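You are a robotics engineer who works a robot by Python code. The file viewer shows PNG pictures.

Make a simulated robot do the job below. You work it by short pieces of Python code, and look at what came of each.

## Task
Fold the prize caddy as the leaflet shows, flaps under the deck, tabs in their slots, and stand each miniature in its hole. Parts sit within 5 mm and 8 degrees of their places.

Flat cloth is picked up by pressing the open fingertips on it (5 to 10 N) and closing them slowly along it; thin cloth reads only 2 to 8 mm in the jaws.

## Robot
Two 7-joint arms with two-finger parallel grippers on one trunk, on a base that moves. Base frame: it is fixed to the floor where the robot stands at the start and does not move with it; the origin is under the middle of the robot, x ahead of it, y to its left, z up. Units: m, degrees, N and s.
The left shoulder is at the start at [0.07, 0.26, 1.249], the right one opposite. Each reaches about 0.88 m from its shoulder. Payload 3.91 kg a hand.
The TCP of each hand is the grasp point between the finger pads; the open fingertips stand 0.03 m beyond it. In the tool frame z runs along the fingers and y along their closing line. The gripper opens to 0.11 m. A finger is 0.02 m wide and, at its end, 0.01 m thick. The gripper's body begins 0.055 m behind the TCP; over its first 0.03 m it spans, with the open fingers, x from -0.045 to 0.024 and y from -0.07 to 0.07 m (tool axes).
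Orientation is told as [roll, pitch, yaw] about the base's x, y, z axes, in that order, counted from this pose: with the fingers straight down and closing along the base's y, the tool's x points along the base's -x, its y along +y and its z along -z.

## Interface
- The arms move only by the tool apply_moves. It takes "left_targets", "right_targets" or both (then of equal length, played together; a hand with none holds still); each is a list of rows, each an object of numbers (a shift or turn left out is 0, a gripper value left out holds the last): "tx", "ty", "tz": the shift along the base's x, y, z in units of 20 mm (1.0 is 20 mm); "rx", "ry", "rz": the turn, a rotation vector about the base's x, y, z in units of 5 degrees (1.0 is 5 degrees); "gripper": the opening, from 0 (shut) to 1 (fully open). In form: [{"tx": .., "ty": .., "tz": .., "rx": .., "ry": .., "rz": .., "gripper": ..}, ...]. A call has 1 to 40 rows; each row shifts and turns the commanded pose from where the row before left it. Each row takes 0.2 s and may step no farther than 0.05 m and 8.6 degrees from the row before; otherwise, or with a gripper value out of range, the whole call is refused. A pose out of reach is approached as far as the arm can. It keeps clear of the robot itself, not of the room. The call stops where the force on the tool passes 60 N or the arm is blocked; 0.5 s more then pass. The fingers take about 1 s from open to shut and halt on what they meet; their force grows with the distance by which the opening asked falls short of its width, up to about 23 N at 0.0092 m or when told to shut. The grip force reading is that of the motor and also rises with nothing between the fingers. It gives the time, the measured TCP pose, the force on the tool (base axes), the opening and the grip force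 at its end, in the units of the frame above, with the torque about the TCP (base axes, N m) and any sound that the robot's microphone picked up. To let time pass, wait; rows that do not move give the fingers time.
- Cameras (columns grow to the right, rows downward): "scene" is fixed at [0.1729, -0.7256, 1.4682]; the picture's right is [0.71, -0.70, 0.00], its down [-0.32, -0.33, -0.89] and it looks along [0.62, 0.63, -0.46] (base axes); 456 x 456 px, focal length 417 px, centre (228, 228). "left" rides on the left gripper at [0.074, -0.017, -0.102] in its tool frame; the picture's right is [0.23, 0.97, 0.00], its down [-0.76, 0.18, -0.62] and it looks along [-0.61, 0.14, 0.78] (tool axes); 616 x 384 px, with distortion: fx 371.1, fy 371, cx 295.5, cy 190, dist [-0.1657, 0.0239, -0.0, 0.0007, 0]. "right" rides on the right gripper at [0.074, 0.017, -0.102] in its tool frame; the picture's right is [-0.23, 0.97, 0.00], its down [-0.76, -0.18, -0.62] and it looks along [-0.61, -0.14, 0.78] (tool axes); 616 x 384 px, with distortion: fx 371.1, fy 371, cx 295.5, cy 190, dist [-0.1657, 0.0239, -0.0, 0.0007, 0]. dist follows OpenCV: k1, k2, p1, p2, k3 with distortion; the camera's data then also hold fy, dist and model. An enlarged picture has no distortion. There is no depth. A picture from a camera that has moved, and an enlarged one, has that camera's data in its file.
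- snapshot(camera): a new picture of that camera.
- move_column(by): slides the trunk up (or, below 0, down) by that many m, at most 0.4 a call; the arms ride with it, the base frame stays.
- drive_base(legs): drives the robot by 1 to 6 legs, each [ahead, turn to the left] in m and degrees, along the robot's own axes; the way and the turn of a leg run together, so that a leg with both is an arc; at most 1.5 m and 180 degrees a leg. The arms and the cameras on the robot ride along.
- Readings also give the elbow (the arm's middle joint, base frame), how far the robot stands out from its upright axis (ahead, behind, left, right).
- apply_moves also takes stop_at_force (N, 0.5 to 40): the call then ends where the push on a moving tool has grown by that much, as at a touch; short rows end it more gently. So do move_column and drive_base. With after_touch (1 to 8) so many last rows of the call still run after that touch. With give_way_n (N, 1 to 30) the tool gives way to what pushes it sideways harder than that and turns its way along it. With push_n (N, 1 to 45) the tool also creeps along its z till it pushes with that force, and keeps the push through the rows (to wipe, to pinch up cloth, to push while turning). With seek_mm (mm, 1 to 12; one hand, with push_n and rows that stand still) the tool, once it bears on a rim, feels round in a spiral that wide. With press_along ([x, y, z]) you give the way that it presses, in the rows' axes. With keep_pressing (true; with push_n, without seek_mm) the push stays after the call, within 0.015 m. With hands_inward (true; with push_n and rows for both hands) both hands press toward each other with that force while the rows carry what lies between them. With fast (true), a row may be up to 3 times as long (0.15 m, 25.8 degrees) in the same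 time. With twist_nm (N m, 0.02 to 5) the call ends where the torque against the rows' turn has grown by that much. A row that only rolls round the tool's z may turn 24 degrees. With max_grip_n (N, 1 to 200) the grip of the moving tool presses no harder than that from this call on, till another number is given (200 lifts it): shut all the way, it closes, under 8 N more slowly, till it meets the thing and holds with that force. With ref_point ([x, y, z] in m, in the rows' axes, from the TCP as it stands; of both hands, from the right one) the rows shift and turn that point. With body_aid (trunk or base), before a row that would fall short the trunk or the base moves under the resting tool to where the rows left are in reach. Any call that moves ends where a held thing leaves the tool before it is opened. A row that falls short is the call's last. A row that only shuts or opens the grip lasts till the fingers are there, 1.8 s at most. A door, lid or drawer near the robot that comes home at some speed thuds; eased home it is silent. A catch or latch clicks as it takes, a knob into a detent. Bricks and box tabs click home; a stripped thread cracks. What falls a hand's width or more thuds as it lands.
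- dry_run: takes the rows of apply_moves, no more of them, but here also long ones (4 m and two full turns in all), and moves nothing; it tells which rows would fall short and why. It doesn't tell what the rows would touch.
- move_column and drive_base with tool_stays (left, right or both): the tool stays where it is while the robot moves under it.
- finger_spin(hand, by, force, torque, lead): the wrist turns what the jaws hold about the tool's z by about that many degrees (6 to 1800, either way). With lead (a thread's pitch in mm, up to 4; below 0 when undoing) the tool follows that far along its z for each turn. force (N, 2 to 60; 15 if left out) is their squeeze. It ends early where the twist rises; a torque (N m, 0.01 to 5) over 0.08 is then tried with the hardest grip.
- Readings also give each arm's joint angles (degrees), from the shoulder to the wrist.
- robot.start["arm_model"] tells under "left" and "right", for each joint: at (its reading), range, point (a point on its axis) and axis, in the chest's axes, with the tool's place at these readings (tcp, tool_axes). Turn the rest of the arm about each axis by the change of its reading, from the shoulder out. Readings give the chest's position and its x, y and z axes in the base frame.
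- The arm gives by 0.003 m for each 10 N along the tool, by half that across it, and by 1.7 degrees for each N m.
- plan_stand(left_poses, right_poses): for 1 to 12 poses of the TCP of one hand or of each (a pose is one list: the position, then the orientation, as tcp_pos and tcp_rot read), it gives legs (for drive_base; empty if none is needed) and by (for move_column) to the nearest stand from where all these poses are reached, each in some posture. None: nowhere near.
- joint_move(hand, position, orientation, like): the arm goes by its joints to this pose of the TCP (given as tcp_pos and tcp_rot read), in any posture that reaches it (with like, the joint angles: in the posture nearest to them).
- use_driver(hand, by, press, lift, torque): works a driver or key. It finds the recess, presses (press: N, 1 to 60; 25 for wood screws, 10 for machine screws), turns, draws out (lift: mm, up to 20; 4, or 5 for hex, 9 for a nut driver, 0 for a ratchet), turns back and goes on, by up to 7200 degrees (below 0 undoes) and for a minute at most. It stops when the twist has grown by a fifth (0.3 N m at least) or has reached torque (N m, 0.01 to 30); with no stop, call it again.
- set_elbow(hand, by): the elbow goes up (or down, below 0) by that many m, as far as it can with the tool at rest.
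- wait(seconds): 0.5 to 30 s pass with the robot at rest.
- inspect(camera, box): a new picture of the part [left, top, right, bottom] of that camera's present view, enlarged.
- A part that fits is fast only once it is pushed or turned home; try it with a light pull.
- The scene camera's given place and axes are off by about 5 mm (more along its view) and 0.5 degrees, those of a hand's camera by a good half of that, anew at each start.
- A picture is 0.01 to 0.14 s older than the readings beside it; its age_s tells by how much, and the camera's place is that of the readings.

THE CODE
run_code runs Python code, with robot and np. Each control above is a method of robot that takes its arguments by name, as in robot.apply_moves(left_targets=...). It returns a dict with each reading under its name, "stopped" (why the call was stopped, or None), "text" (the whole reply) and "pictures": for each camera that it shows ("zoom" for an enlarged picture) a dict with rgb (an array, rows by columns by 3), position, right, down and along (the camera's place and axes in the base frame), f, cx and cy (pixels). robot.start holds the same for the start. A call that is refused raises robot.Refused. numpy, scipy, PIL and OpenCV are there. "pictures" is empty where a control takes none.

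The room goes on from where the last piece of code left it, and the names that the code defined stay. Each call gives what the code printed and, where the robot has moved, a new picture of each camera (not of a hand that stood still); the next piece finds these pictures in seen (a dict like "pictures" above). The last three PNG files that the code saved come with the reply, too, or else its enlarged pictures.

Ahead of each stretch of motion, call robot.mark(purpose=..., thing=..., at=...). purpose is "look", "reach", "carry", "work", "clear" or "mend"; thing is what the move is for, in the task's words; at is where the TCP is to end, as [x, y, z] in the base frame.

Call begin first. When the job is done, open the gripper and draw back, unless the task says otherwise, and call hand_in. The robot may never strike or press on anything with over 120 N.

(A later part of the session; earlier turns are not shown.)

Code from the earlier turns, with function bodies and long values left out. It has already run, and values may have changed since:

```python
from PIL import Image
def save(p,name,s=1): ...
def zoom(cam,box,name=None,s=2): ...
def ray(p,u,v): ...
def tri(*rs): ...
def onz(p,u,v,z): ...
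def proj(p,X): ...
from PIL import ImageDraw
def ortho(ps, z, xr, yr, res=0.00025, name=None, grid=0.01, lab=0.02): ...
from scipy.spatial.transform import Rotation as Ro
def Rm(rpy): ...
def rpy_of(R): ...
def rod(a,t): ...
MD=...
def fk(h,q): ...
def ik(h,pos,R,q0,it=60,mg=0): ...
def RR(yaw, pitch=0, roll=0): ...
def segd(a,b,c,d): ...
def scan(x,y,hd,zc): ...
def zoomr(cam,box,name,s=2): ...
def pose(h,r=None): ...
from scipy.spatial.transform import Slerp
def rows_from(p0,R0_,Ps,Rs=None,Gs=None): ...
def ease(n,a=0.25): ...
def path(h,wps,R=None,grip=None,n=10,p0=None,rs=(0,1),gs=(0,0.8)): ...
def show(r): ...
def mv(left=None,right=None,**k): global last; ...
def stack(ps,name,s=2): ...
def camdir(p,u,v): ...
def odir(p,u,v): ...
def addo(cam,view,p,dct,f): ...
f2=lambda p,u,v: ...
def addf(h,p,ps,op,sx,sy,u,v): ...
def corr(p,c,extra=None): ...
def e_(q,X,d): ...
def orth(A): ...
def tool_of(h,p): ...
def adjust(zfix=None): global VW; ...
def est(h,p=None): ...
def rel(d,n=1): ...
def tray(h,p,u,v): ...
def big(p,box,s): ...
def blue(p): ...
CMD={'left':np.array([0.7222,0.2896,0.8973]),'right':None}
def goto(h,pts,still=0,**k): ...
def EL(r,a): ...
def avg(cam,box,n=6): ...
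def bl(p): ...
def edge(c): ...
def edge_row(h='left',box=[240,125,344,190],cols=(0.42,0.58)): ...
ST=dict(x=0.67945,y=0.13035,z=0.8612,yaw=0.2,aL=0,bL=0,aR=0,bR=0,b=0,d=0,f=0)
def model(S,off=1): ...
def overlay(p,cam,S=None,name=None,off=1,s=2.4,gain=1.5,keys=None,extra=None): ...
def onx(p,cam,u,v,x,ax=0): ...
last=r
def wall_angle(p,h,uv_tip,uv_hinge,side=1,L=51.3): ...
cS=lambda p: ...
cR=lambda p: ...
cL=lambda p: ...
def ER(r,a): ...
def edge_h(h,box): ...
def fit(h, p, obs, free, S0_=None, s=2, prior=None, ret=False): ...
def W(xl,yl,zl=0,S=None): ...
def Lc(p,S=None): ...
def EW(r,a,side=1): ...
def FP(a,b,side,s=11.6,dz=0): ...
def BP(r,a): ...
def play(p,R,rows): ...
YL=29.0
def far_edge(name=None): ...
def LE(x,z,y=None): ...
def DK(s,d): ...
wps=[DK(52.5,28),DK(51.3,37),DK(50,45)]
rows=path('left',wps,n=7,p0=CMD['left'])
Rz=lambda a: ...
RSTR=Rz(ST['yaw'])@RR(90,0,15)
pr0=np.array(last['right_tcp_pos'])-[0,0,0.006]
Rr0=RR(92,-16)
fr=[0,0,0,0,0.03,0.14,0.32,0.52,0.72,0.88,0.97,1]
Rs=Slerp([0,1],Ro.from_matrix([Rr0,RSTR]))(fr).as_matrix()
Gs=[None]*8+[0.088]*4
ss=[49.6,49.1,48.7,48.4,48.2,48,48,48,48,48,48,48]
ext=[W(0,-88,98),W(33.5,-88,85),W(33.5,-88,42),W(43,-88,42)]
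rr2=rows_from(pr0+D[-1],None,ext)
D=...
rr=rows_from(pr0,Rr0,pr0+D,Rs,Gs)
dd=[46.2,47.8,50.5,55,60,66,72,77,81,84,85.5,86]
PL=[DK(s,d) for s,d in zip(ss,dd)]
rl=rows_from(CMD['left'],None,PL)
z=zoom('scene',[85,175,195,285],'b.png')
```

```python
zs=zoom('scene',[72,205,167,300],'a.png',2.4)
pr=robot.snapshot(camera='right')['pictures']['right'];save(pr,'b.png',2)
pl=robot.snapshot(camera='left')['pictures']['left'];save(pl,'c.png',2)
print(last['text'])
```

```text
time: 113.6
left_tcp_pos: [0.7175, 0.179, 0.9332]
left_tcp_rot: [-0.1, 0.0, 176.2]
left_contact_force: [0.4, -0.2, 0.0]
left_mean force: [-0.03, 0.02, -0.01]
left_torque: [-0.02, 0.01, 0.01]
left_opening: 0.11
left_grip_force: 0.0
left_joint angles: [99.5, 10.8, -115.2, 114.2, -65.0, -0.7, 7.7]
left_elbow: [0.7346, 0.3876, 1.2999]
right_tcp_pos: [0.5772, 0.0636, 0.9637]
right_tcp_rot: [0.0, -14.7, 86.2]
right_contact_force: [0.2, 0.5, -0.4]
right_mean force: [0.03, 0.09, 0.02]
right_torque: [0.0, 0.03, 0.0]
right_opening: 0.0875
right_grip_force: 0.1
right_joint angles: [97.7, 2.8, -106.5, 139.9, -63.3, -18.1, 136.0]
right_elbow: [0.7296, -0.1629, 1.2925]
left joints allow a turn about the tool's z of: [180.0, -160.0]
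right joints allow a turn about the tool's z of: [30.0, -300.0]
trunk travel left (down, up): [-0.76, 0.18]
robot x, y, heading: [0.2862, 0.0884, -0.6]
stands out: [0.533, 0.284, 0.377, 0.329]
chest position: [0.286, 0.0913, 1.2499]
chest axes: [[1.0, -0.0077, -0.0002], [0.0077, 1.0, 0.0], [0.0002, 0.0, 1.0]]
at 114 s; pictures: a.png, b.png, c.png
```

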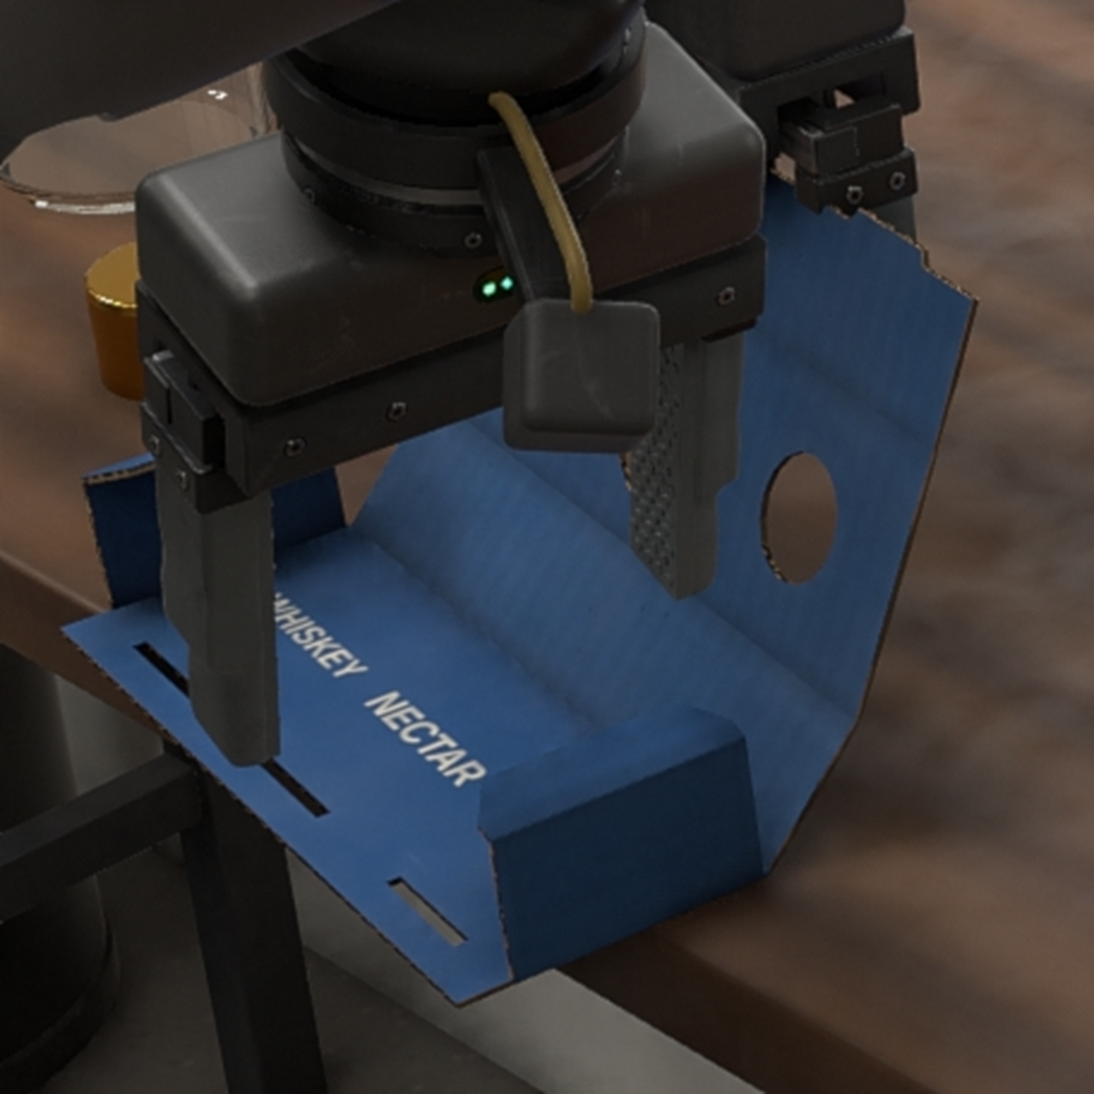

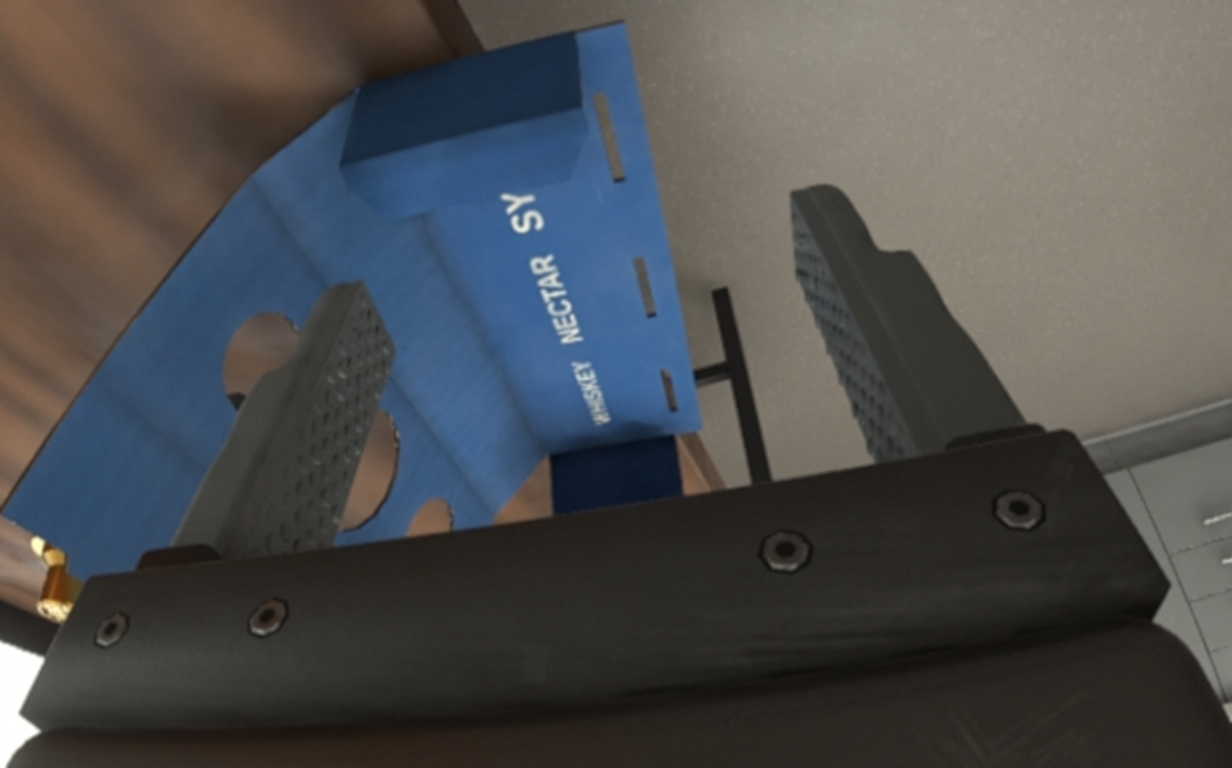

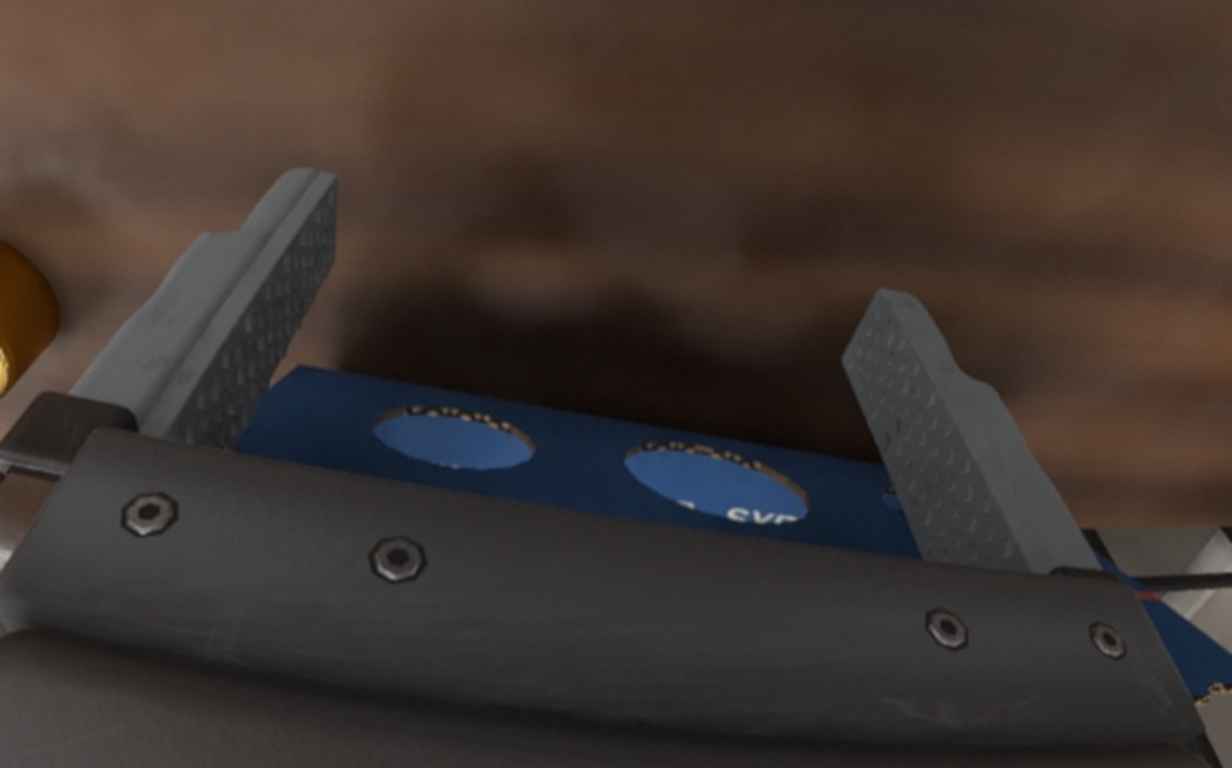

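```python
ST_old=dict(ST)
obs=[('base',0,1,459,1003),('base',1,1,62,628),('base',3,1,766,871),('back',1,1,857,722),('deck',1,1,933,442),('front',1,1,973,299),('slot0',0,1,455,945),('slot0',1,1,388,882),('slot2',1,1,134,646),('wallR',1,-1,497,840),('wallR',2,-1,745,737),('wallL',1,1,88,484)]
S2,_=fit('scene',zs,obs,['x','y','yaw','b','d','f','aR','aL'],dict(ST,x=0.57,y=0.15,yaw=-5,b=45,d=20,f=2),2.4)
overlay(zs,'scene',S2,'a.png',s=2.4);overlay(pr,'right',S2,'b.png',s=2);overlay(pl,'left',S2,'c.png',s=2,off=-1)
M=model(S2,0)
for k in ('base','back','deck','front'): print(k,M[k][[0,1,-2,-1]].round(4).tolist())
q=cS(zs)
for uv in [(5,558),(100,608),(640,935),(900,1065)]: print(onz(q,uv[0]/2.4,uv[1]/2.4,0.86))
```

```text
{'x': 0.5655, 'y': 0.158, 'yaw': -3.5233, 'b': 48.5587, 'd': 17.2678, 'f': 1.9216, 'aR': 90.9978, 'aL': 89.0276} res [ 0.5 -1.2 -0.4  0.3  4.  -3.8 -2.8 -3.  -0.5  9.9  0.  -0.4  0.8  0.4
 -1.3 -0.4 -1.8  0.6 -3.1  0.7  3.8 -1.8  0.9 -0.9] camoff [0. 0. 0.]
base [[0.5594, 0.0585, 0.861], [0.5716, 0.2574, 0.861], [0.634, 0.0539, 0.861], [0.5594, 0.0585, 0.861]]
back [[0.634, 0.0539, 0.861], [0.6591, 0.0524, 0.8895], [0.6713, 0.2513, 0.8895], [0.6462, 0.2528, 0.861]]
deck [[0.6591, 0.0524, 0.8895], [0.6851, 0.0508, 0.9475], [0.6973, 0.2497, 0.9475], [0.6713, 0.2513, 0.8895]]
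front [[0.6851, 0.0508, 0.9475], [0.6985, 0.0499, 0.9806], [0.7108, 0.2489, 0.9806], [0.6973, 0.2497, 0.9475]]
[0.5788 0.3011 0.86  ]
[0.5839 0.2628 0.86  ]
[0.601  0.0549 0.86  ]
[ 0.6135 -0.0229  0.86  ]
at 114 s; pictures: a.png, b.png, c.png
```

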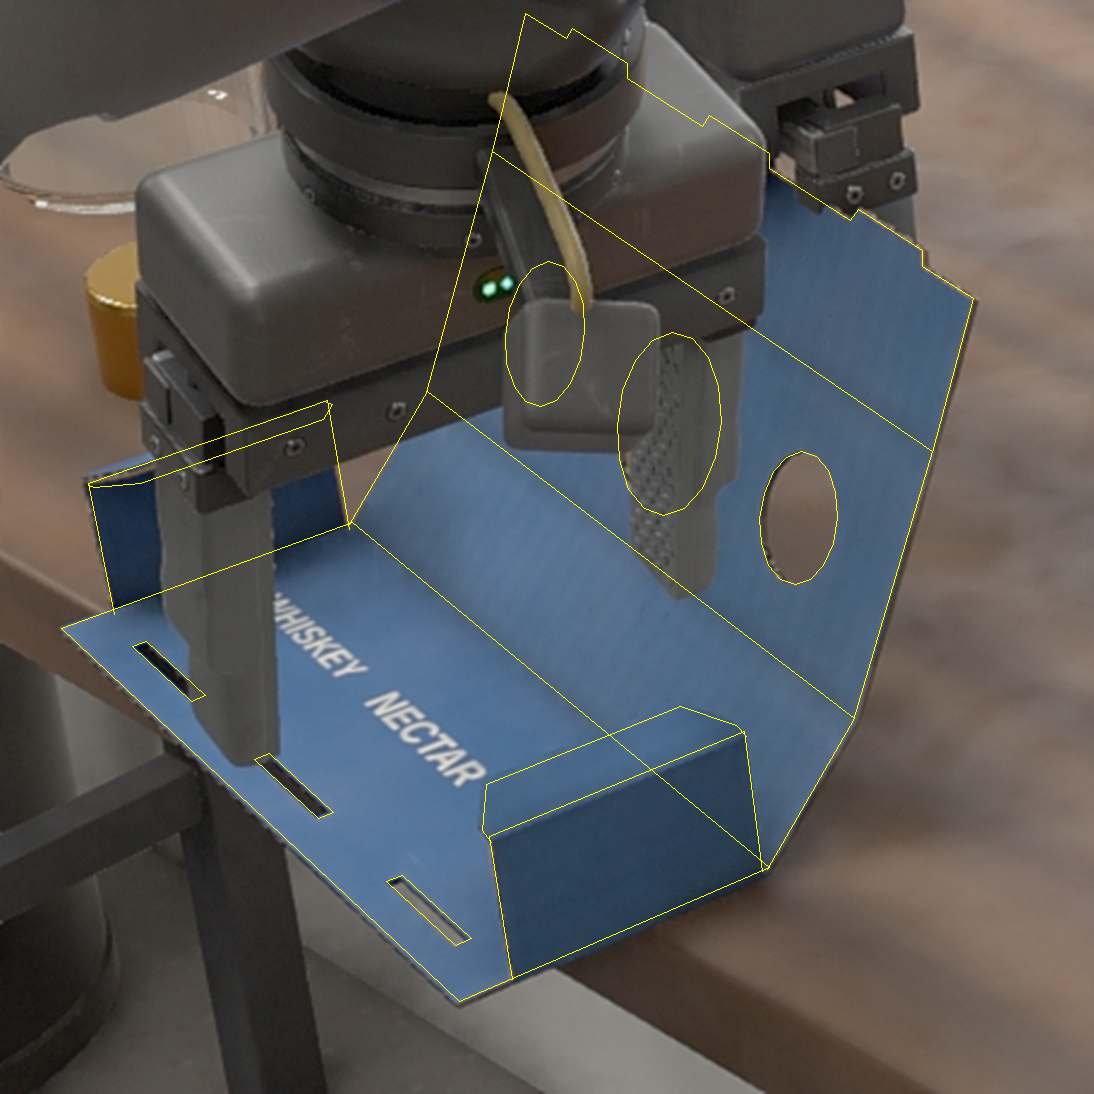

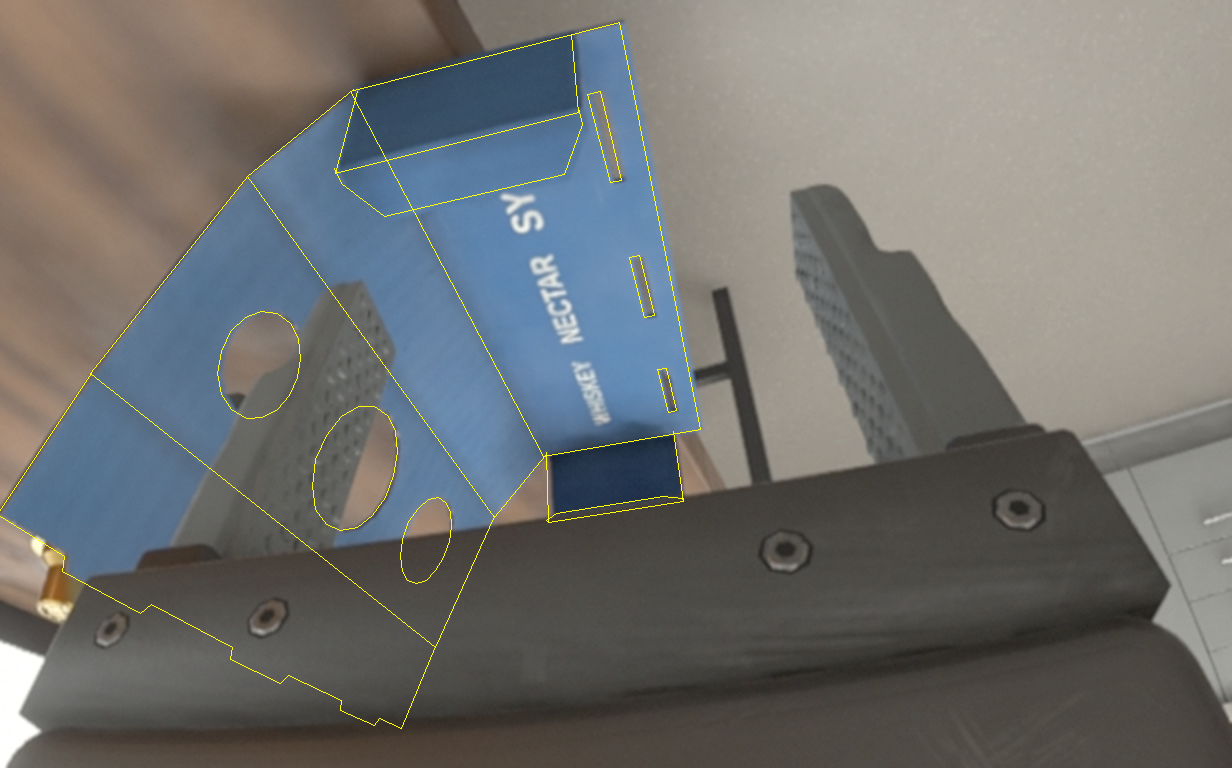

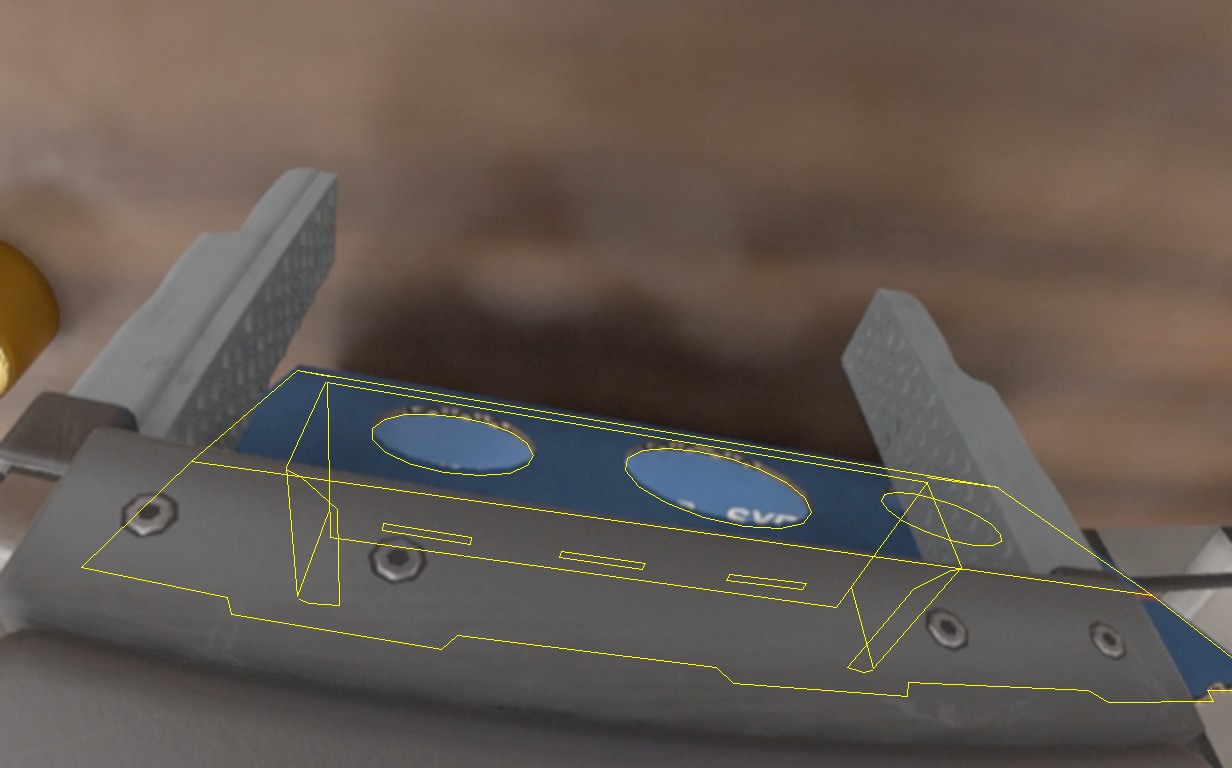

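```python
ST.update({k:S2[k] for k in ('x','y','yaw','b','d','f')});ST['y']=0.1575
am=robot.start['arm_model']['right']
print(am)
```

```text
{'at': [129.15, 32.9, -121.75, 87.57, -83.65, 32.33, 137.32], 'range': [[-66.0, 170.0], [-23.0, 147.0], [-147.0, 147.0], [2.0, 144.0], [-84.0, 84.0], [-115.0, 115.0], [-172.0, 172.0]], 'point': [[0.0697, -0.1877, 0.0001], [0.0697, -0.2601, 0.0001], [0.1437, -0.3217, 0.0603], [0.3375, -0.4435, 0.1971], [0.5233, -0.301, 0.192], [0.5537, -0.3292, 0.1264], [0.5537, -0.3292, 0.0714]], 'axis': [[0.0, -1.0, 0.0], [0.6315, 0.0, -0.7754], [0.651, -0.5431, 0.5302], [-0.3154, 0.4418, 0.8398], [0.6211, -0.573, 0.5347], [0.6781, 0.735, -0.0002], [-0.0002, -0.0001, -1.0]], 'slides': [False, False, False, False, False, False, False], 'tcp': [0.5537, -0.3292, -0.0636], 'tool_axes': [[-1.0, 0.0004, 0.0002], [0.0004, 1.0, -0.0001], [-0.0002, -0.0001, -1.0]]}
at 114 s; pictures: none, as the robot has not moved
```

```python
zoom('scene',[0,120,280,400],'a.png',2.4)
```

```text
at 114 s; pictures: a.png
```

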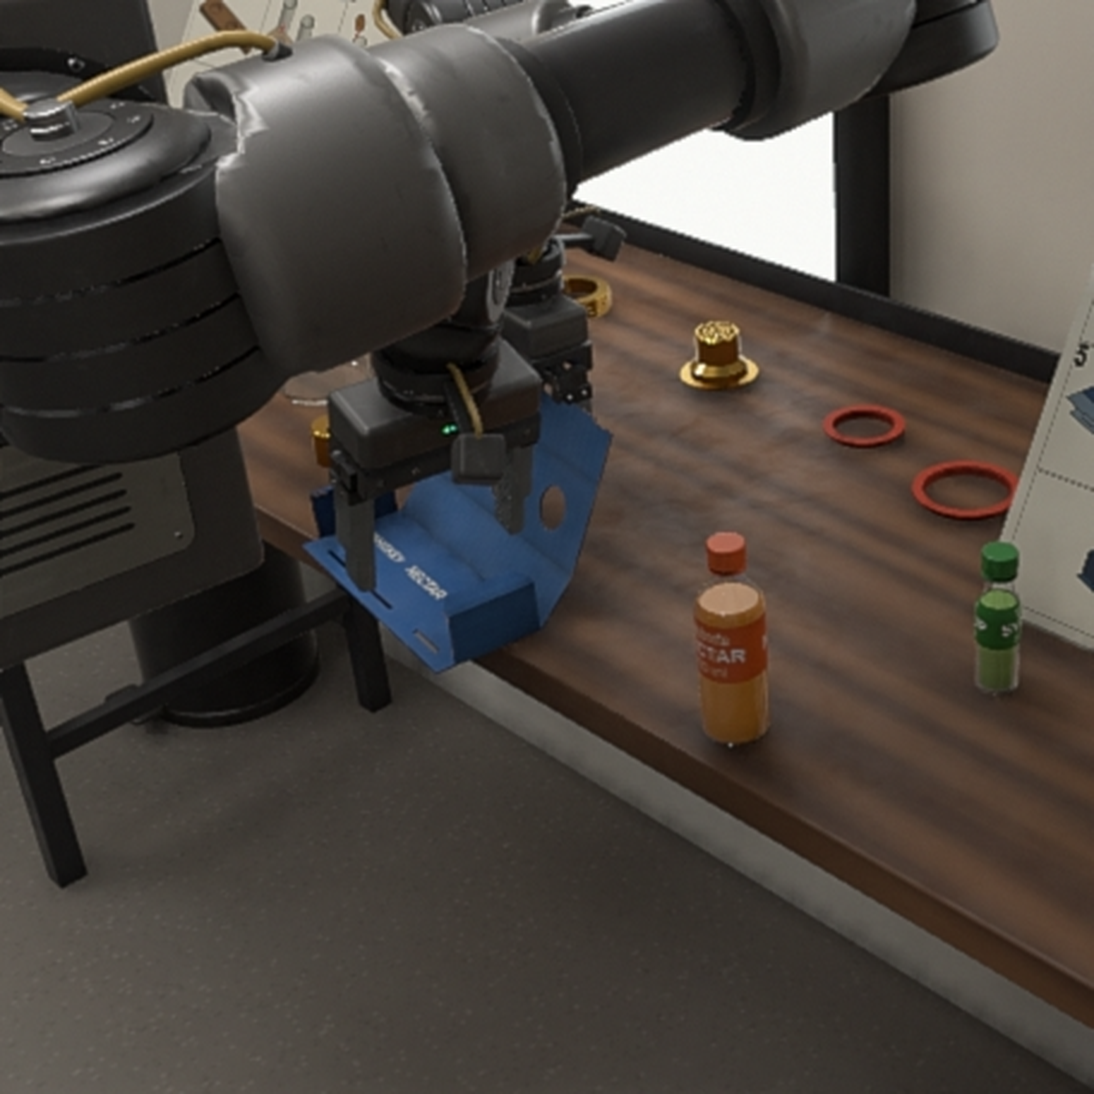

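```python
Cax=np.array(last['chest axes']).T;Cp=np.array(last['chest position'])
rng=np.random.default_rng(0)
def solve(h,P,R,Cp_=None,n=12,mg=2,q0=None):
    Cp_=Cp if Cp_ is None else Cp_;m=MD[h];out=[]
    qc=np.array(last[h+'_joint angles']) if q0 is None else np.array(q0)
    for i in range(n):
        qi=qc if i==0 else rng.uniform(m['lo'],m['hi'])
        q,e=ik(h,Cax.T@(P-Cp_),Cax.T@R,qi,it=40,mg=mg)
        if e<1e-3: out.append(q)
        if i==0 and out: break
    if not out: return None
    return min(out,key=lambda q:np.abs(q-qc).max())
import time;t0=time.time()
for tipx in (0.645,0.69):
  for yaw in (90,180,0):
    for az in (0,25,45):
        o=[]
        for t in (45,60,70):
            R=Rz(az)@RR(yaw,-t);P=np.array([tipx,0.135,0.87])-R[:,2]*0.03
            q=solve('right',P,R,n=4);o.append(None if q is None else q.round(0).astype(int).tolist())
        print(tipx,yaw,az,o)
print(time.time()-t0)
```

```text
0.645 90 0 [None, [-25, -21, -60, 114, 66, -16, -133], [-33, -21, -52, 111, 45, -2, -127]]
0.645 90 25 [None, [76, -11, -142, 127, 4, -106, 40], None]
0.645 90 45 [[82, -8, -123, 131, -72, -72, 92], [83, -16, -143, 129, -53, -95, 92], [76, -15, -145, 125, -60, -109, 97]]
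0.645 180 0 [None, None, [-33, -21, -52, 111, 45, -2, 143]]
0.645 180 25 [None, [38, 7, -90, 125, -73, -109, -39], None]
0.645 180 45 [[84, -10, -126, 131, -67, -72, 3], [75, -8, -132, 129, -71, -96, 4], [70, -8, -136, 125, -75, -111, 9]]
0.645 0 0 [None, None, None]
0.645 0 25 [[14, 3, -55, 128, -66, -101, 95], [70, -5, -133, 126, -11, -106, 133], [3, 9, -87, 121, 72, -32, -22]]
0.645 0 45 [[-3, 2, -38, 131, -32, -81, 26], None, [33, 22, -114, 125, 65, -41, 7]]
0.69 90 0 [None, None, [-24, -21, -51, 108, 50, -8, -125]]
0.69 90 25 [[18, 3, -51, 123, -66, -95, 4], [-26, -21, -35, 123, 22, -44, -133], [53, 2, -109, 117, -75, -112, 77]]
0.69 90 45 [[77, 10, -115, 126, -39, -65, 42], [26, 24, -84, 125, 26, -56, -68], [78, -15, -145, 120, -77, -106, 116]]
0.69 180 0 [None, [-13, -20, -61, 110, 73, -23, 139], None]
0.69 180 25 [None, None, [54, 2, -109, 117, -75, -112, -13]]
0.69 180 45 [[83, 5, -124, 126, -32, -65, -44], [-3, 10, -43, 125, -7, -56, -170], [77, -14, -143, 120, -80, -106, 27]]
0.69 0 0 [[44, 3, -94, 116, -3, -113, 97], [-10, -18, -64, 110, 78, -24, -40], [-24, -21, -51, 108, 50, -8, -35]]
0.69 0 25 [[51, 13, -105, 124, 18, -93, 68], [76, -4, -135, 123, -6, -97, 132], [70, -6, -132, 119, -37, -108, 158]]
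0.69 0 45 [[73, 12, -110, 125, -43, -66, 130], [25, 24, -83, 125, 25, -56, 22], [-13, 4, -32, 122, -15, -39, 2]]
1.1399931907653809
at 114 s; pictures: none, as the robot has not moved
```

```python
def boxpts(x0,x1,y0,y1,z0,z1,st=5):
    g=[np.linspace(a,b,max(2,int(abs(b-a)/st)+1)) for a,b in ((x0,x1),(y0,y1),(z0,z1))]
    P=np.array(np.meshgrid(*g,indexing='ij')).reshape(3,-1).T
    on=sum(((np.abs(P[:,i]-g[i][0])<1e-6)|(np.abs(P[:,i]-g[i][-1])<1e-6)).astype(int) for i in range(3))
    return P[on>=1]
def handpts(h,g):
    o={}
    for s,n in ((1,'f+'),(-1,'f-')):
        o[n]=np.vstack([boxpts(-10,10,s*g/2,s*(g/2+10),5,30,2.5),boxpts(-10,10,s*g/2,s*(g/2+14),-45,5,2.5),boxpts(-12,12,s*g/2,s*(g/2+16),-75,-45,3)])
    o['body']=np.vstack([boxpts(-24,24,-62,62,-108,-55),boxpts(-45,-24,-22,22,-95,-55),boxpts(-40,40,-40,40,-230,-108,8)])
    cy=17 if h=='right' else -17
    o['cam']=boxpts(56,92,cy-18,cy+18,-120,-84)
    return o
def dmax(Pl):
    q=Pl[np.abs(Pl[:,1])<101][:,[0,2]]-[74.7,38];r=np.linalg.norm(q,axis=1);a=np.degrees(np.arctan2(q[:,1],q[:,0]))%360
    k=(r<103);return (a[k].min()-90.6) if k.any() else 99
def longrows(p0,R0,P,R,n=8):
    u=np.linspace(0,1,n+1)[1:];return rows_from(p0,R0,[p0+(P-p0)*x for x in u],Slerp([0,1],Ro.from_matrix([R0,R]))(u).as_matrix())
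pr_,Rr_=pose('right')
for cx in (0.63,0.68):
  Sx=dict(ST,x=cx,y=0.152)
  for yaw in (90,180):
    for az in (0,20,35,50):
        for t in (45,55,65):
            Rl=Rz(az)@RR(yaw,-t);H=handpts('right',0);F=np.vstack([H['f+'],H['f-']])@Rl.T
            low=F[F[:,2]<F[:,2].min()+0.1];c=np.array([7-low[:,0].max(),-20-low[:,1].mean(),1-low[:,2].min()])
            A=np.vstack(list(H.values()))@Rl.T+c
            R=Rz(ST['yaw'])@Rl;P=W(*c,S=Sx)
            d=robot.dry_run(right_targets=longrows(pr_,Rr_,P,R))
            print(cx,yaw,az,t,'dmax %.0f minz %.0f'%(dmax(A),A[:,2].min()),d['text'][:150].replace('\n',' '))
```

```text
0.63 90 0 45 dmax 74 minz 1 right hand would fall short: row 5, 6, 7, 8 (row 5: joint 2, 5 at its end (1 is at the shoulder); short by 0.011 m and 5.0 degrees; the last pose is i
0.63 90 0 55 dmax 81 minz 1 right hand would fall short: row 4, 5, 6, 7, 8 (row 4: joint 2, 5 at its end (1 is at the shoulder); short by 0.008 m and 5.0 degrees; the last pose i
0.63 90 0 65 dmax 87 minz -10 right hand would fall short: row 3, 4, 5, 6, 7, 8 (row 3: joint 2, 5 at its end (1 is at the shoulder); short by 0.003 m and 2.0 degrees; the last pos
0.63 90 20 45 dmax 43 minz 1 right hand would fall short: row 5, 6, 7, 8 (row 5: joint 2, 5 at its end (1 is at the shoulder); short by 0.003 m and 2.0 degrees; the last pose is i
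0.63 90 20 55 dmax 80 minz 1 right hand would fall short: row 4, 5, 6, 7, 8 (row 4: joint 2, 5 at its end (1 is at the shoulder); short by 0.004 m and 2.0 degrees; another posture
0.63 90 20 65 dmax 86 minz -10 right hand would fall short: row 4, 5, 6, 7, 8 (row 4: joint 2, 5 at its end (1 is at the shoulder); short by 0.012 m and 8.0 degrees; another posture
0.63 90 35 45 dmax 42 minz 1 right hand would fall short: row 6, 7, 8 (row 6: joint 2, 5 at its end (1 is at the shoulder); short by 0.004 m and 3.0 degrees; another posture of th
0.63 90 35 55 dmax 78 minz 1 right hand would fall short: row 5, 6, 7, 8 (row 5: joint 2, 5 at its end (1 is at the shoulder); short by 0.01 m and 7.0 degrees; another posture of 
0.63 90 35 65 dmax 84 minz -10 right hand would fall short: row 4, 5, 6, 7, 8 (row 4: joint 2, 4, 5 at its end (1 is at the shoulder); short by 0.007 m and 5.0 degrees; another post
0.63 90 50 45 dmax 39 minz 1 every row is in reach
0.63 90 50 55 dmax 49 minz 1 right hand would fall short: row 6, 7, 8 (row 6: joint 2, 5 at its end (1 is at the shoulder); short by 0.006 m and 5.0 degrees; another posture of th
0.63 90 50 65 dmax 66 minz -10 right hand would fall short: row 5, 6, 7, 8 (row 5: joint 2, 4, 5 at its end (1 is at the shoulder); short by 0.012 m and 10.0 degrees; another postur
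0.63 180 0 45 dmax 76 minz 1 right hand would fall short: row 5, 6, 7, 8 (row 5: joint 2, 5 at its end (1 is at the shoulder); short by 0.012 m and 12.0 degrees; the last pose is 
0.63 180 0 55 dmax 83 minz 1 right hand would fall short: row 4, 5, 6, 7, 8 (row 4: joint 2, 5 at its end (1 is at the shoulder); short by 0.009 m and 8.0 degrees; the last pose i
0.63 180 0 65 dmax 89 minz 1 right hand would fall short: row 4, 5, 6, 7, 8 (row 4: joint 2, 5 at its end (1 is at the shoulder); short by 0.016 m and 16.0 degrees; no clear postu
0.63 180 20 45 dmax 59 minz 1 right hand would fall short: row 5, 6, 7, 8 (row 5: joint 2, 5 at its end (1 is at the shoulder); short by 0.01 m and 12.0 degrees; another posture of
0.63 180 20 55 dmax 82 minz 1 right hand would fall short: row 4, 5, 6, 7, 8 (row 4: joint 2, 5 at its end (1 is at the shoulder); short by 0.009 m and 11.0 degrees; another postur
0.63 180 20 65 dmax 88 minz 1 right hand would fall short: row 3, 4, 5, 6, 7, 8 (row 3: joint 2, 5 at its end (1 is at the shoulder); short by 0.003 m and 4.0 degrees; another post
0.63 180 35 45 dmax 51 minz 1 right hand would fall short: row 5, 6, 7, 8 (row 5: joint 2, 5 at its end (1 is at the shoulder); short by 0.006 m and 8.0 degrees; another posture of
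0.63 180 35 55 dmax 62 minz 1 right hand would fall short: row 4, 5, 6, 7, 8 (row 4: joint 2, 5 at its end (1 is at the shoulder); short by 0.008 m and 10.0 degrees; another postur
0.63 180 35 65 dmax 72 minz 1 right hand would fall short: row 3, 4, 5, 6, 7, 8 (row 3: joint 2, 5 at its end (1 is at the shoulder); short by 0.004 m and 5.0 degrees; another post
0.63 180 50 45 dmax 44 minz 1 right hand would fall short: row 6, 7 (row 6: joint 2, 5 at its end (1 is at the shoulder); short by 0.01 m and 15.0 degrees; another posture of the a
0.63 180 50 55 dmax 56 minz 1 right hand would fall short: row 4, 5, 6, 7, 8 (row 4: joint 2, 5 at its end (1 is at the shoulder); short by 0.006 m and 9.0 degrees; another posture
0.63 180 50 65 dmax 69 minz 1 right hand would fall short: row 3, 4, 5, 6, 7, 8 (row 3: joint 2, 5 at its end (1 is at the shoulder); short by 0.004 m and 6.0 degrees; the last pos
0.68 90 0 45 dmax 74 minz 1 right hand would fall short: row 6, 7, 8 (row 6: joint 2, 5 at its end (1 is at the shoulder); short by 0.015 m and 5.0 degrees; the last pose is in r
0.68 90 0 55 dmax 81 minz 1 right hand would fall short: row 5, 6, 7, 8 (row 5: joint 2, 5 at its end (1 is at the shoulder); short by 0.016 m and 7.0 degrees; the last pose is i
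0.68 90 0 65 dmax 87 minz -10 right hand would fall short: row 4, 5, 6, 7, 8 (row 4: joint 2, 5 at its end (1 is at the shoulder); short by 0.013 m and 7.0 degrees; the last pose i
0.68 90 20 45 dmax 43 minz 1 right hand would fall short: row 7, 8 (row 7: joint 2, 5 at its end (1 is at the shoulder); short by 0.012 m and 5.0 degrees; another posture of the a
0.68 90 20 55 dmax 80 minz 1 right hand would fall short: row 5, 6, 7, 8 (row 5: joint 2, 5 at its end (1 is at the shoulder); short by 0.006 m and 3.0 degrees; another posture of
0.68 90 20 65 dmax 86 minz -10 right hand would fall short: row 4, 5, 6, 7, 8 (row 4: joint 2, 5 at its end (1 is at the shoulder); short by 0.006 m and 4.0 degrees; another posture
0.68 90 35 45 dmax 42 minz 1 every row is in reach
0.68 90 35 55 dmax 78 minz 1 right hand would fall short: row 6, 7, 8 (row 6: joint 2, 5 at its end (1 is at the shoulder); short by 0.006 m and 4.0 degrees; another posture of th
0.68 90 35 65 dmax 84 minz -10 right hand would fall short: row 5, 6, 7, 8 (row 5: joint 2, 5 at its end (1 is at the shoulder); short by 0.014 m and 8.0 degrees; another posture of
0.68 90 50 45 dmax 39 minz 1 every row is in reach
0.68 90 50 55 dmax 49 minz 1 every row is in reach
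0.68 90 50 65 dmax 66 minz -10 right hand would fall short: row 6, 7, 8 (row 6: joint 2, 5 at its end (1 is at the shoulder); short by 0.007 m and 5.0 degrees; another posture of th
0.68 180 0 45 dmax 76 minz 1 right hand would fall short: row 5, 6, 7, 8 (row 5: joint 2, 5 at its end (1 is at the shoulder); short by 0.004 m and 3.0 degrees; another posture of
0.68 180 0 55 dmax 83 minz 1 right hand would fall short: row 4, 5, 6, 7, 8 (row 4: joint 2, 5 at its end (1 is at the shoulder); short by 0.004 m and 3.0 degrees; the last pose i
0.68 180 0 65 dmax 89 minz 1 right hand would fall short: row 4, 5, 6, 7, 8 (row 4: joint 2, 5 at its end (1 is at the shoulder); short by 0.014 m and 12.0 degrees; the last pose 
0.68 180 20 45 dmax 59 minz 1 right hand would fall short: row 6, 7, 8 (row 6: joint 2, 5 at its end (1 is at the shoulder); short by 0.012 m and 12.0 degrees; another posture of t
0.68 180 20 55 dmax 82 minz 1 right hand would fall short: row 5, 6, 7, 8 (row 5: joint 2, 5 at its end (1 is at the shoulder); short by 0.017 m and 17.0 degrees; another posture o
0.68 180 20 65 dmax 88 minz 1 right hand would fall short: row 4, 5, 6, 7, 8 (row 4: joint 2, 5 at its end (1 is at the shoulder); short by 0.014 m and 15.0 degrees; another postur
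0.68 180 35 45 dmax 51 minz 1 every row is in reach
0.68 180 35 55 dmax 62 minz 1 right hand would fall short: row 5, 6, 7, 8 (row 5: joint 2, 5 at its end (1 is at the shoulder); short by 0.016 m and 17.0 degrees; another posture o
0.68 180 35 65 dmax 72 minz 1 right hand would fall short: row 4, 5, 6, 7, 8 (row 4: joint 2, 5 at its end (1 is at the shoulder); short by 0.014 m and 16.0 degrees; another postur
0.68 180 50 45 dmax 44 minz 1 every row is in reach
0.68 180 50 55 dmax 56 minz 1 right hand would fall short: row 5, 6, 7, 8 (row 5: joint 2, 5 at its end (1 is at the shoulder); short by 0.007 m and 9.0 degrees; another posture of
0.68 180 50 65 dmax 69 minz 1 right hand would fall short: row 4, 5, 6, 7, 8 (row 4: joint 2, 5 at its end (1 is at the shoulder); short by 0.012 m and 15.0 degrees; another postur
at 114 s; pictures: scene
```

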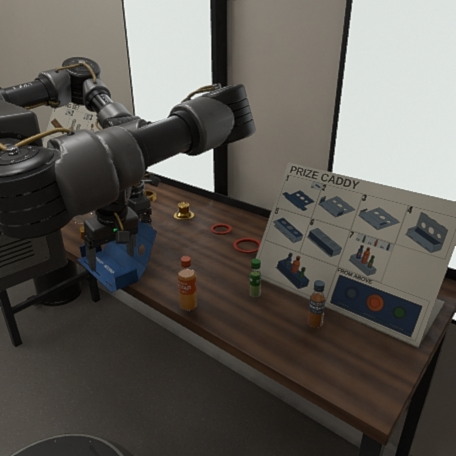

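```python
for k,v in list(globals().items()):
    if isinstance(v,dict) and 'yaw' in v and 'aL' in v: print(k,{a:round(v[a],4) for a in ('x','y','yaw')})
def flat(Sx,yaw,az,t,xe=7,yc=-20,g=0):
    Rl=Rz(az)@RR(yaw,-t);H=handpts('right',g);F=np.vstack([H['f+'],H['f-']])@Rl.T
    low=F[F[:,2]<F[:,2].min()+0.1];c=np.array([xe-low[:,0].max(),yc-low[:,1].mean(),1-low[:,2].min()])
    A=np.vstack(list(H.values()))@Rl.T+c
    return W(*c,S=Sx),Rz(Sx['yaw'])@Rl,A
t0=time.time()
for cx,cy in ((0.70,0.14),(0.72,0.12),(0.74,0.14),(0.74,0.11)):
  for azw in (15,25,35,45):
    o=[]
    for t in (50,55,60,65):
        P,R,A=flat(dict(ST,x=cx,y=cy,yaw=0),90,azw,t)
        d=robot.dry_run(right_targets=longrows(pr_,Rr_,P,R,6))
        ok=d['text'].startswith('every');o.append((t,ok))
        if not ok: o.append(d['text'][28:110]);break
    print(cx,cy,azw,o)
print(time.time()-t0)
```

```text
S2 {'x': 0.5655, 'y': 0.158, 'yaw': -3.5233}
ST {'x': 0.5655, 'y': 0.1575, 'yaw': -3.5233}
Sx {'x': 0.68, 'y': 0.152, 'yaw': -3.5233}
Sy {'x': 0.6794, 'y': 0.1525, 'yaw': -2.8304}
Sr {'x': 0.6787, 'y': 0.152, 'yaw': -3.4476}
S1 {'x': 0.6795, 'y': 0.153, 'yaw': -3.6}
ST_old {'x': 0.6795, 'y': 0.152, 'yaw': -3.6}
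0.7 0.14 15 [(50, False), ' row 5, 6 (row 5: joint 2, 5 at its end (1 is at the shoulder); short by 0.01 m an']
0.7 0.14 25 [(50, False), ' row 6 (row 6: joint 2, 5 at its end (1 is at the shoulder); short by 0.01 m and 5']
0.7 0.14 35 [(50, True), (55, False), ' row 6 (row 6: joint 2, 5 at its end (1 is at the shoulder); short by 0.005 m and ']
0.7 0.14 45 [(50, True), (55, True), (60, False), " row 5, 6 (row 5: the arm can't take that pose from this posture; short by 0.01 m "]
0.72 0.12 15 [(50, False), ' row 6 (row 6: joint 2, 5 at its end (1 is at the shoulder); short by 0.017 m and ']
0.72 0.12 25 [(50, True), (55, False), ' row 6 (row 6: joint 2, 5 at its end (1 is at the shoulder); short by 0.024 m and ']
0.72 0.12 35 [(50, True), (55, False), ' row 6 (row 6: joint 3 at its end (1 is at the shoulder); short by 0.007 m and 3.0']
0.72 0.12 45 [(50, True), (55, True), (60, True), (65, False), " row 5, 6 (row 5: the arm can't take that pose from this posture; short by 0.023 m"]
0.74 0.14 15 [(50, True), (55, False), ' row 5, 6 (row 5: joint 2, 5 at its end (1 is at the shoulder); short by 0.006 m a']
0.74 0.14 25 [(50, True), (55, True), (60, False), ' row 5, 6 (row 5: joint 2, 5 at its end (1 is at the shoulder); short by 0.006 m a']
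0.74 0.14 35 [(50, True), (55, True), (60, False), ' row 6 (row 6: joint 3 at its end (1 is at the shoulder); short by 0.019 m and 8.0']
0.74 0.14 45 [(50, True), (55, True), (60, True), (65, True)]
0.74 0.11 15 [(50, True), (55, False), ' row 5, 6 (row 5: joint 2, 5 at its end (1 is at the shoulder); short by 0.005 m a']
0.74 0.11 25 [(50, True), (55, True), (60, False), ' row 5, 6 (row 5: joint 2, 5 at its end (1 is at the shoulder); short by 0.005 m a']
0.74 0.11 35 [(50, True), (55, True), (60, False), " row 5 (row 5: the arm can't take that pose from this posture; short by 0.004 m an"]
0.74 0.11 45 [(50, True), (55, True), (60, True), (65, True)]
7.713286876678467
at 114 s; pictures: scene
```

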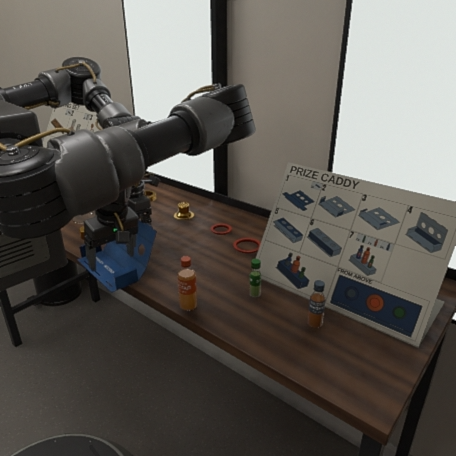

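```python
p0_=robot.start['pictures']['scene']
im=Image.fromarray(p0_['rgb']).crop((110,205,230,285)).resize((1200,800),Image.BICUBIC)
im=Image.fromarray(np.clip(255*(np.array(im)/255.)**(1/1.5),0,255).astype(np.uint8))
d=ImageDraw.Draw(im);q=cS(p0_)
for k,P in model(dict(ST_old,aL=0,bL=0,aR=0,bR=0),1).items(): d.line([tuple((u-[110,205])*10) for u in proj(q,P)],fill=(255,255,0))
im.save('a.png')
```

```text
at 114 s; pictures: a.png
```

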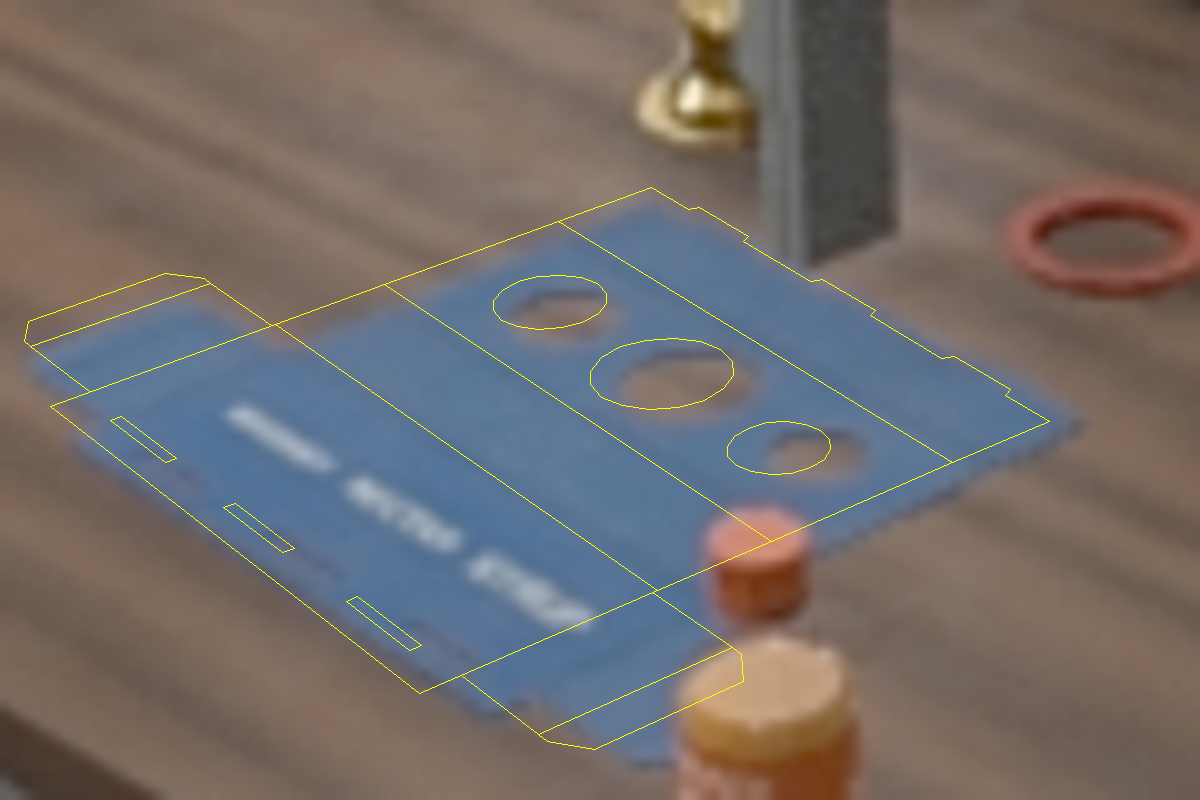

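```python
def Rl2w(Rl,S): return Rz(S['yaw'])@Rl
GRASP=np.array([43,-106,53.5])
NECT=np.array([0.6542,-0.1156])
def clear_nectar(Pw):
    r=np.linalg.norm(Pw[:,:2]-NECT,axis=1)-0.02;dz=Pw[:,2]-0.991
    return 1000*np.hypot(np.maximum(r,0),np.maximum(dz,0)).min()
pl_,Rl_=pose('left')
for cx,cy,cyaw in ((0.725,0.125,22),(0.72,0.125,27),(0.73,0.125,25)):
  Sx=dict(ST,x=cx,y=cy,yaw=cyaw)
  for az,t,yc in ((20,60,-30),(20,60,28),(20,65,-30),(25,65,-30),(15,60,-30),(25,65,28)):
    P1=W(*GRASP);R1=Rl2w(RR(90,0,15),ST);P2=W(*GRASP,S=Sx);R2=Rl2w(RR(90,0,15),Sx)
    P3,R3,A=flat(Sx,180,az,t,xe=12,yc=yc)
    rr=longrows(pr_,Rr_,P1,R1,1)+longrows(P1,R1,P2,R2,4)+longrows(P2,R2,P2+[0,0,0.03],R2,1)+longrows(P2+[0,0,0.03],R2,P3+[0,0,0.02],R3,8)+longrows(P3+[0,0,0.02],R3,P3,R3,1)
    L2=W(151,29,142,S=Sx);RL2=Rl2w(RR(180),Sx)
    rl=[{}]+longrows(pl_,Rl_,L2,RL2,4)+[{}]*10+rows_from(L2,None,[W(100,29,152,S=Sx),W(60,29,115,S=Sx),W(36,29,69,S=Sx)])
    d=robot.dry_run(right_targets=rr+[{}]*3,left_targets=rl)
    Aw=A/1000@Rz(cyaw).T+[cx,cy,0.861]
    print(cx,cy,cyaw,az,t,yc,'dmax %.0f bodyz %.0f nectar %.0f'%(dmax(A),A[len(H['f+'])*2:,2].min(),clear_nectar(Aw)),d['text'][:140])
```

```text
0.725 0.125 22 20 60 -30 dmax 84 bodyz 13 nectar 40 every row is in reach
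0.725 0.125 22 20 60 28 dmax 84 bodyz 13 nectar 95 right hand would fall short: row 14 (row 14: joint 3 at its end (1 is at the shoulder); short by 0.008 m and 6.0 degrees; another posture of
0.725 0.125 22 20 65 -30 dmax 86 bodyz 5 nectar 40 every row is in reach
0.725 0.125 22 25 65 -30 dmax 86 bodyz 5 nectar 22 every row is in reach
0.725 0.125 22 15 60 -30 dmax 84 bodyz 13 nectar 58 right hand would fall short: row 14 (row 14: joint 3 at its end (1 is at the shoulder); short by 0.008 m and 11.0 degrees; another posture o
0.725 0.125 22 25 65 28 dmax 72 bodyz 5 nectar 74 every row is in reach
0.72 0.125 27 20 60 -30 dmax 84 bodyz 13 nectar 25 every row is in reach
0.72 0.125 27 20 60 28 dmax 84 bodyz 13 nectar 79 every row is in reach
0.72 0.125 27 20 65 -30 dmax 86 bodyz 5 nectar 25 every row is in reach
0.72 0.125 27 25 65 -30 dmax 86 bodyz 5 nectar 6 every row is in reach
0.72 0.125 27 15 60 -30 dmax 84 bodyz 13 nectar 43 every row is in reach
0.72 0.125 27 25 65 28 dmax 72 bodyz 5 nectar 58 every row is in reach
0.73 0.125 25 20 60 -30 dmax 84 bodyz 13 nectar 25 every row is in reach
0.73 0.125 25 20 60 28 dmax 84 bodyz 13 nectar 80 every row is in reach
0.73 0.125 25 20 65 -30 dmax 86 bodyz 5 nectar 25 every row is in reach
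0.73 0.125 25 25 65 -30 dmax 86 bodyz 5 nectar 6 every row is in reach
0.73 0.125 25 15 60 -30 dmax 84 bodyz 13 nectar 44 every row is in reach
0.73 0.125 25 25 65 28 dmax 72 bodyz 5 nectar 59 every row is in reach
at 114 s; pictures: scene
```

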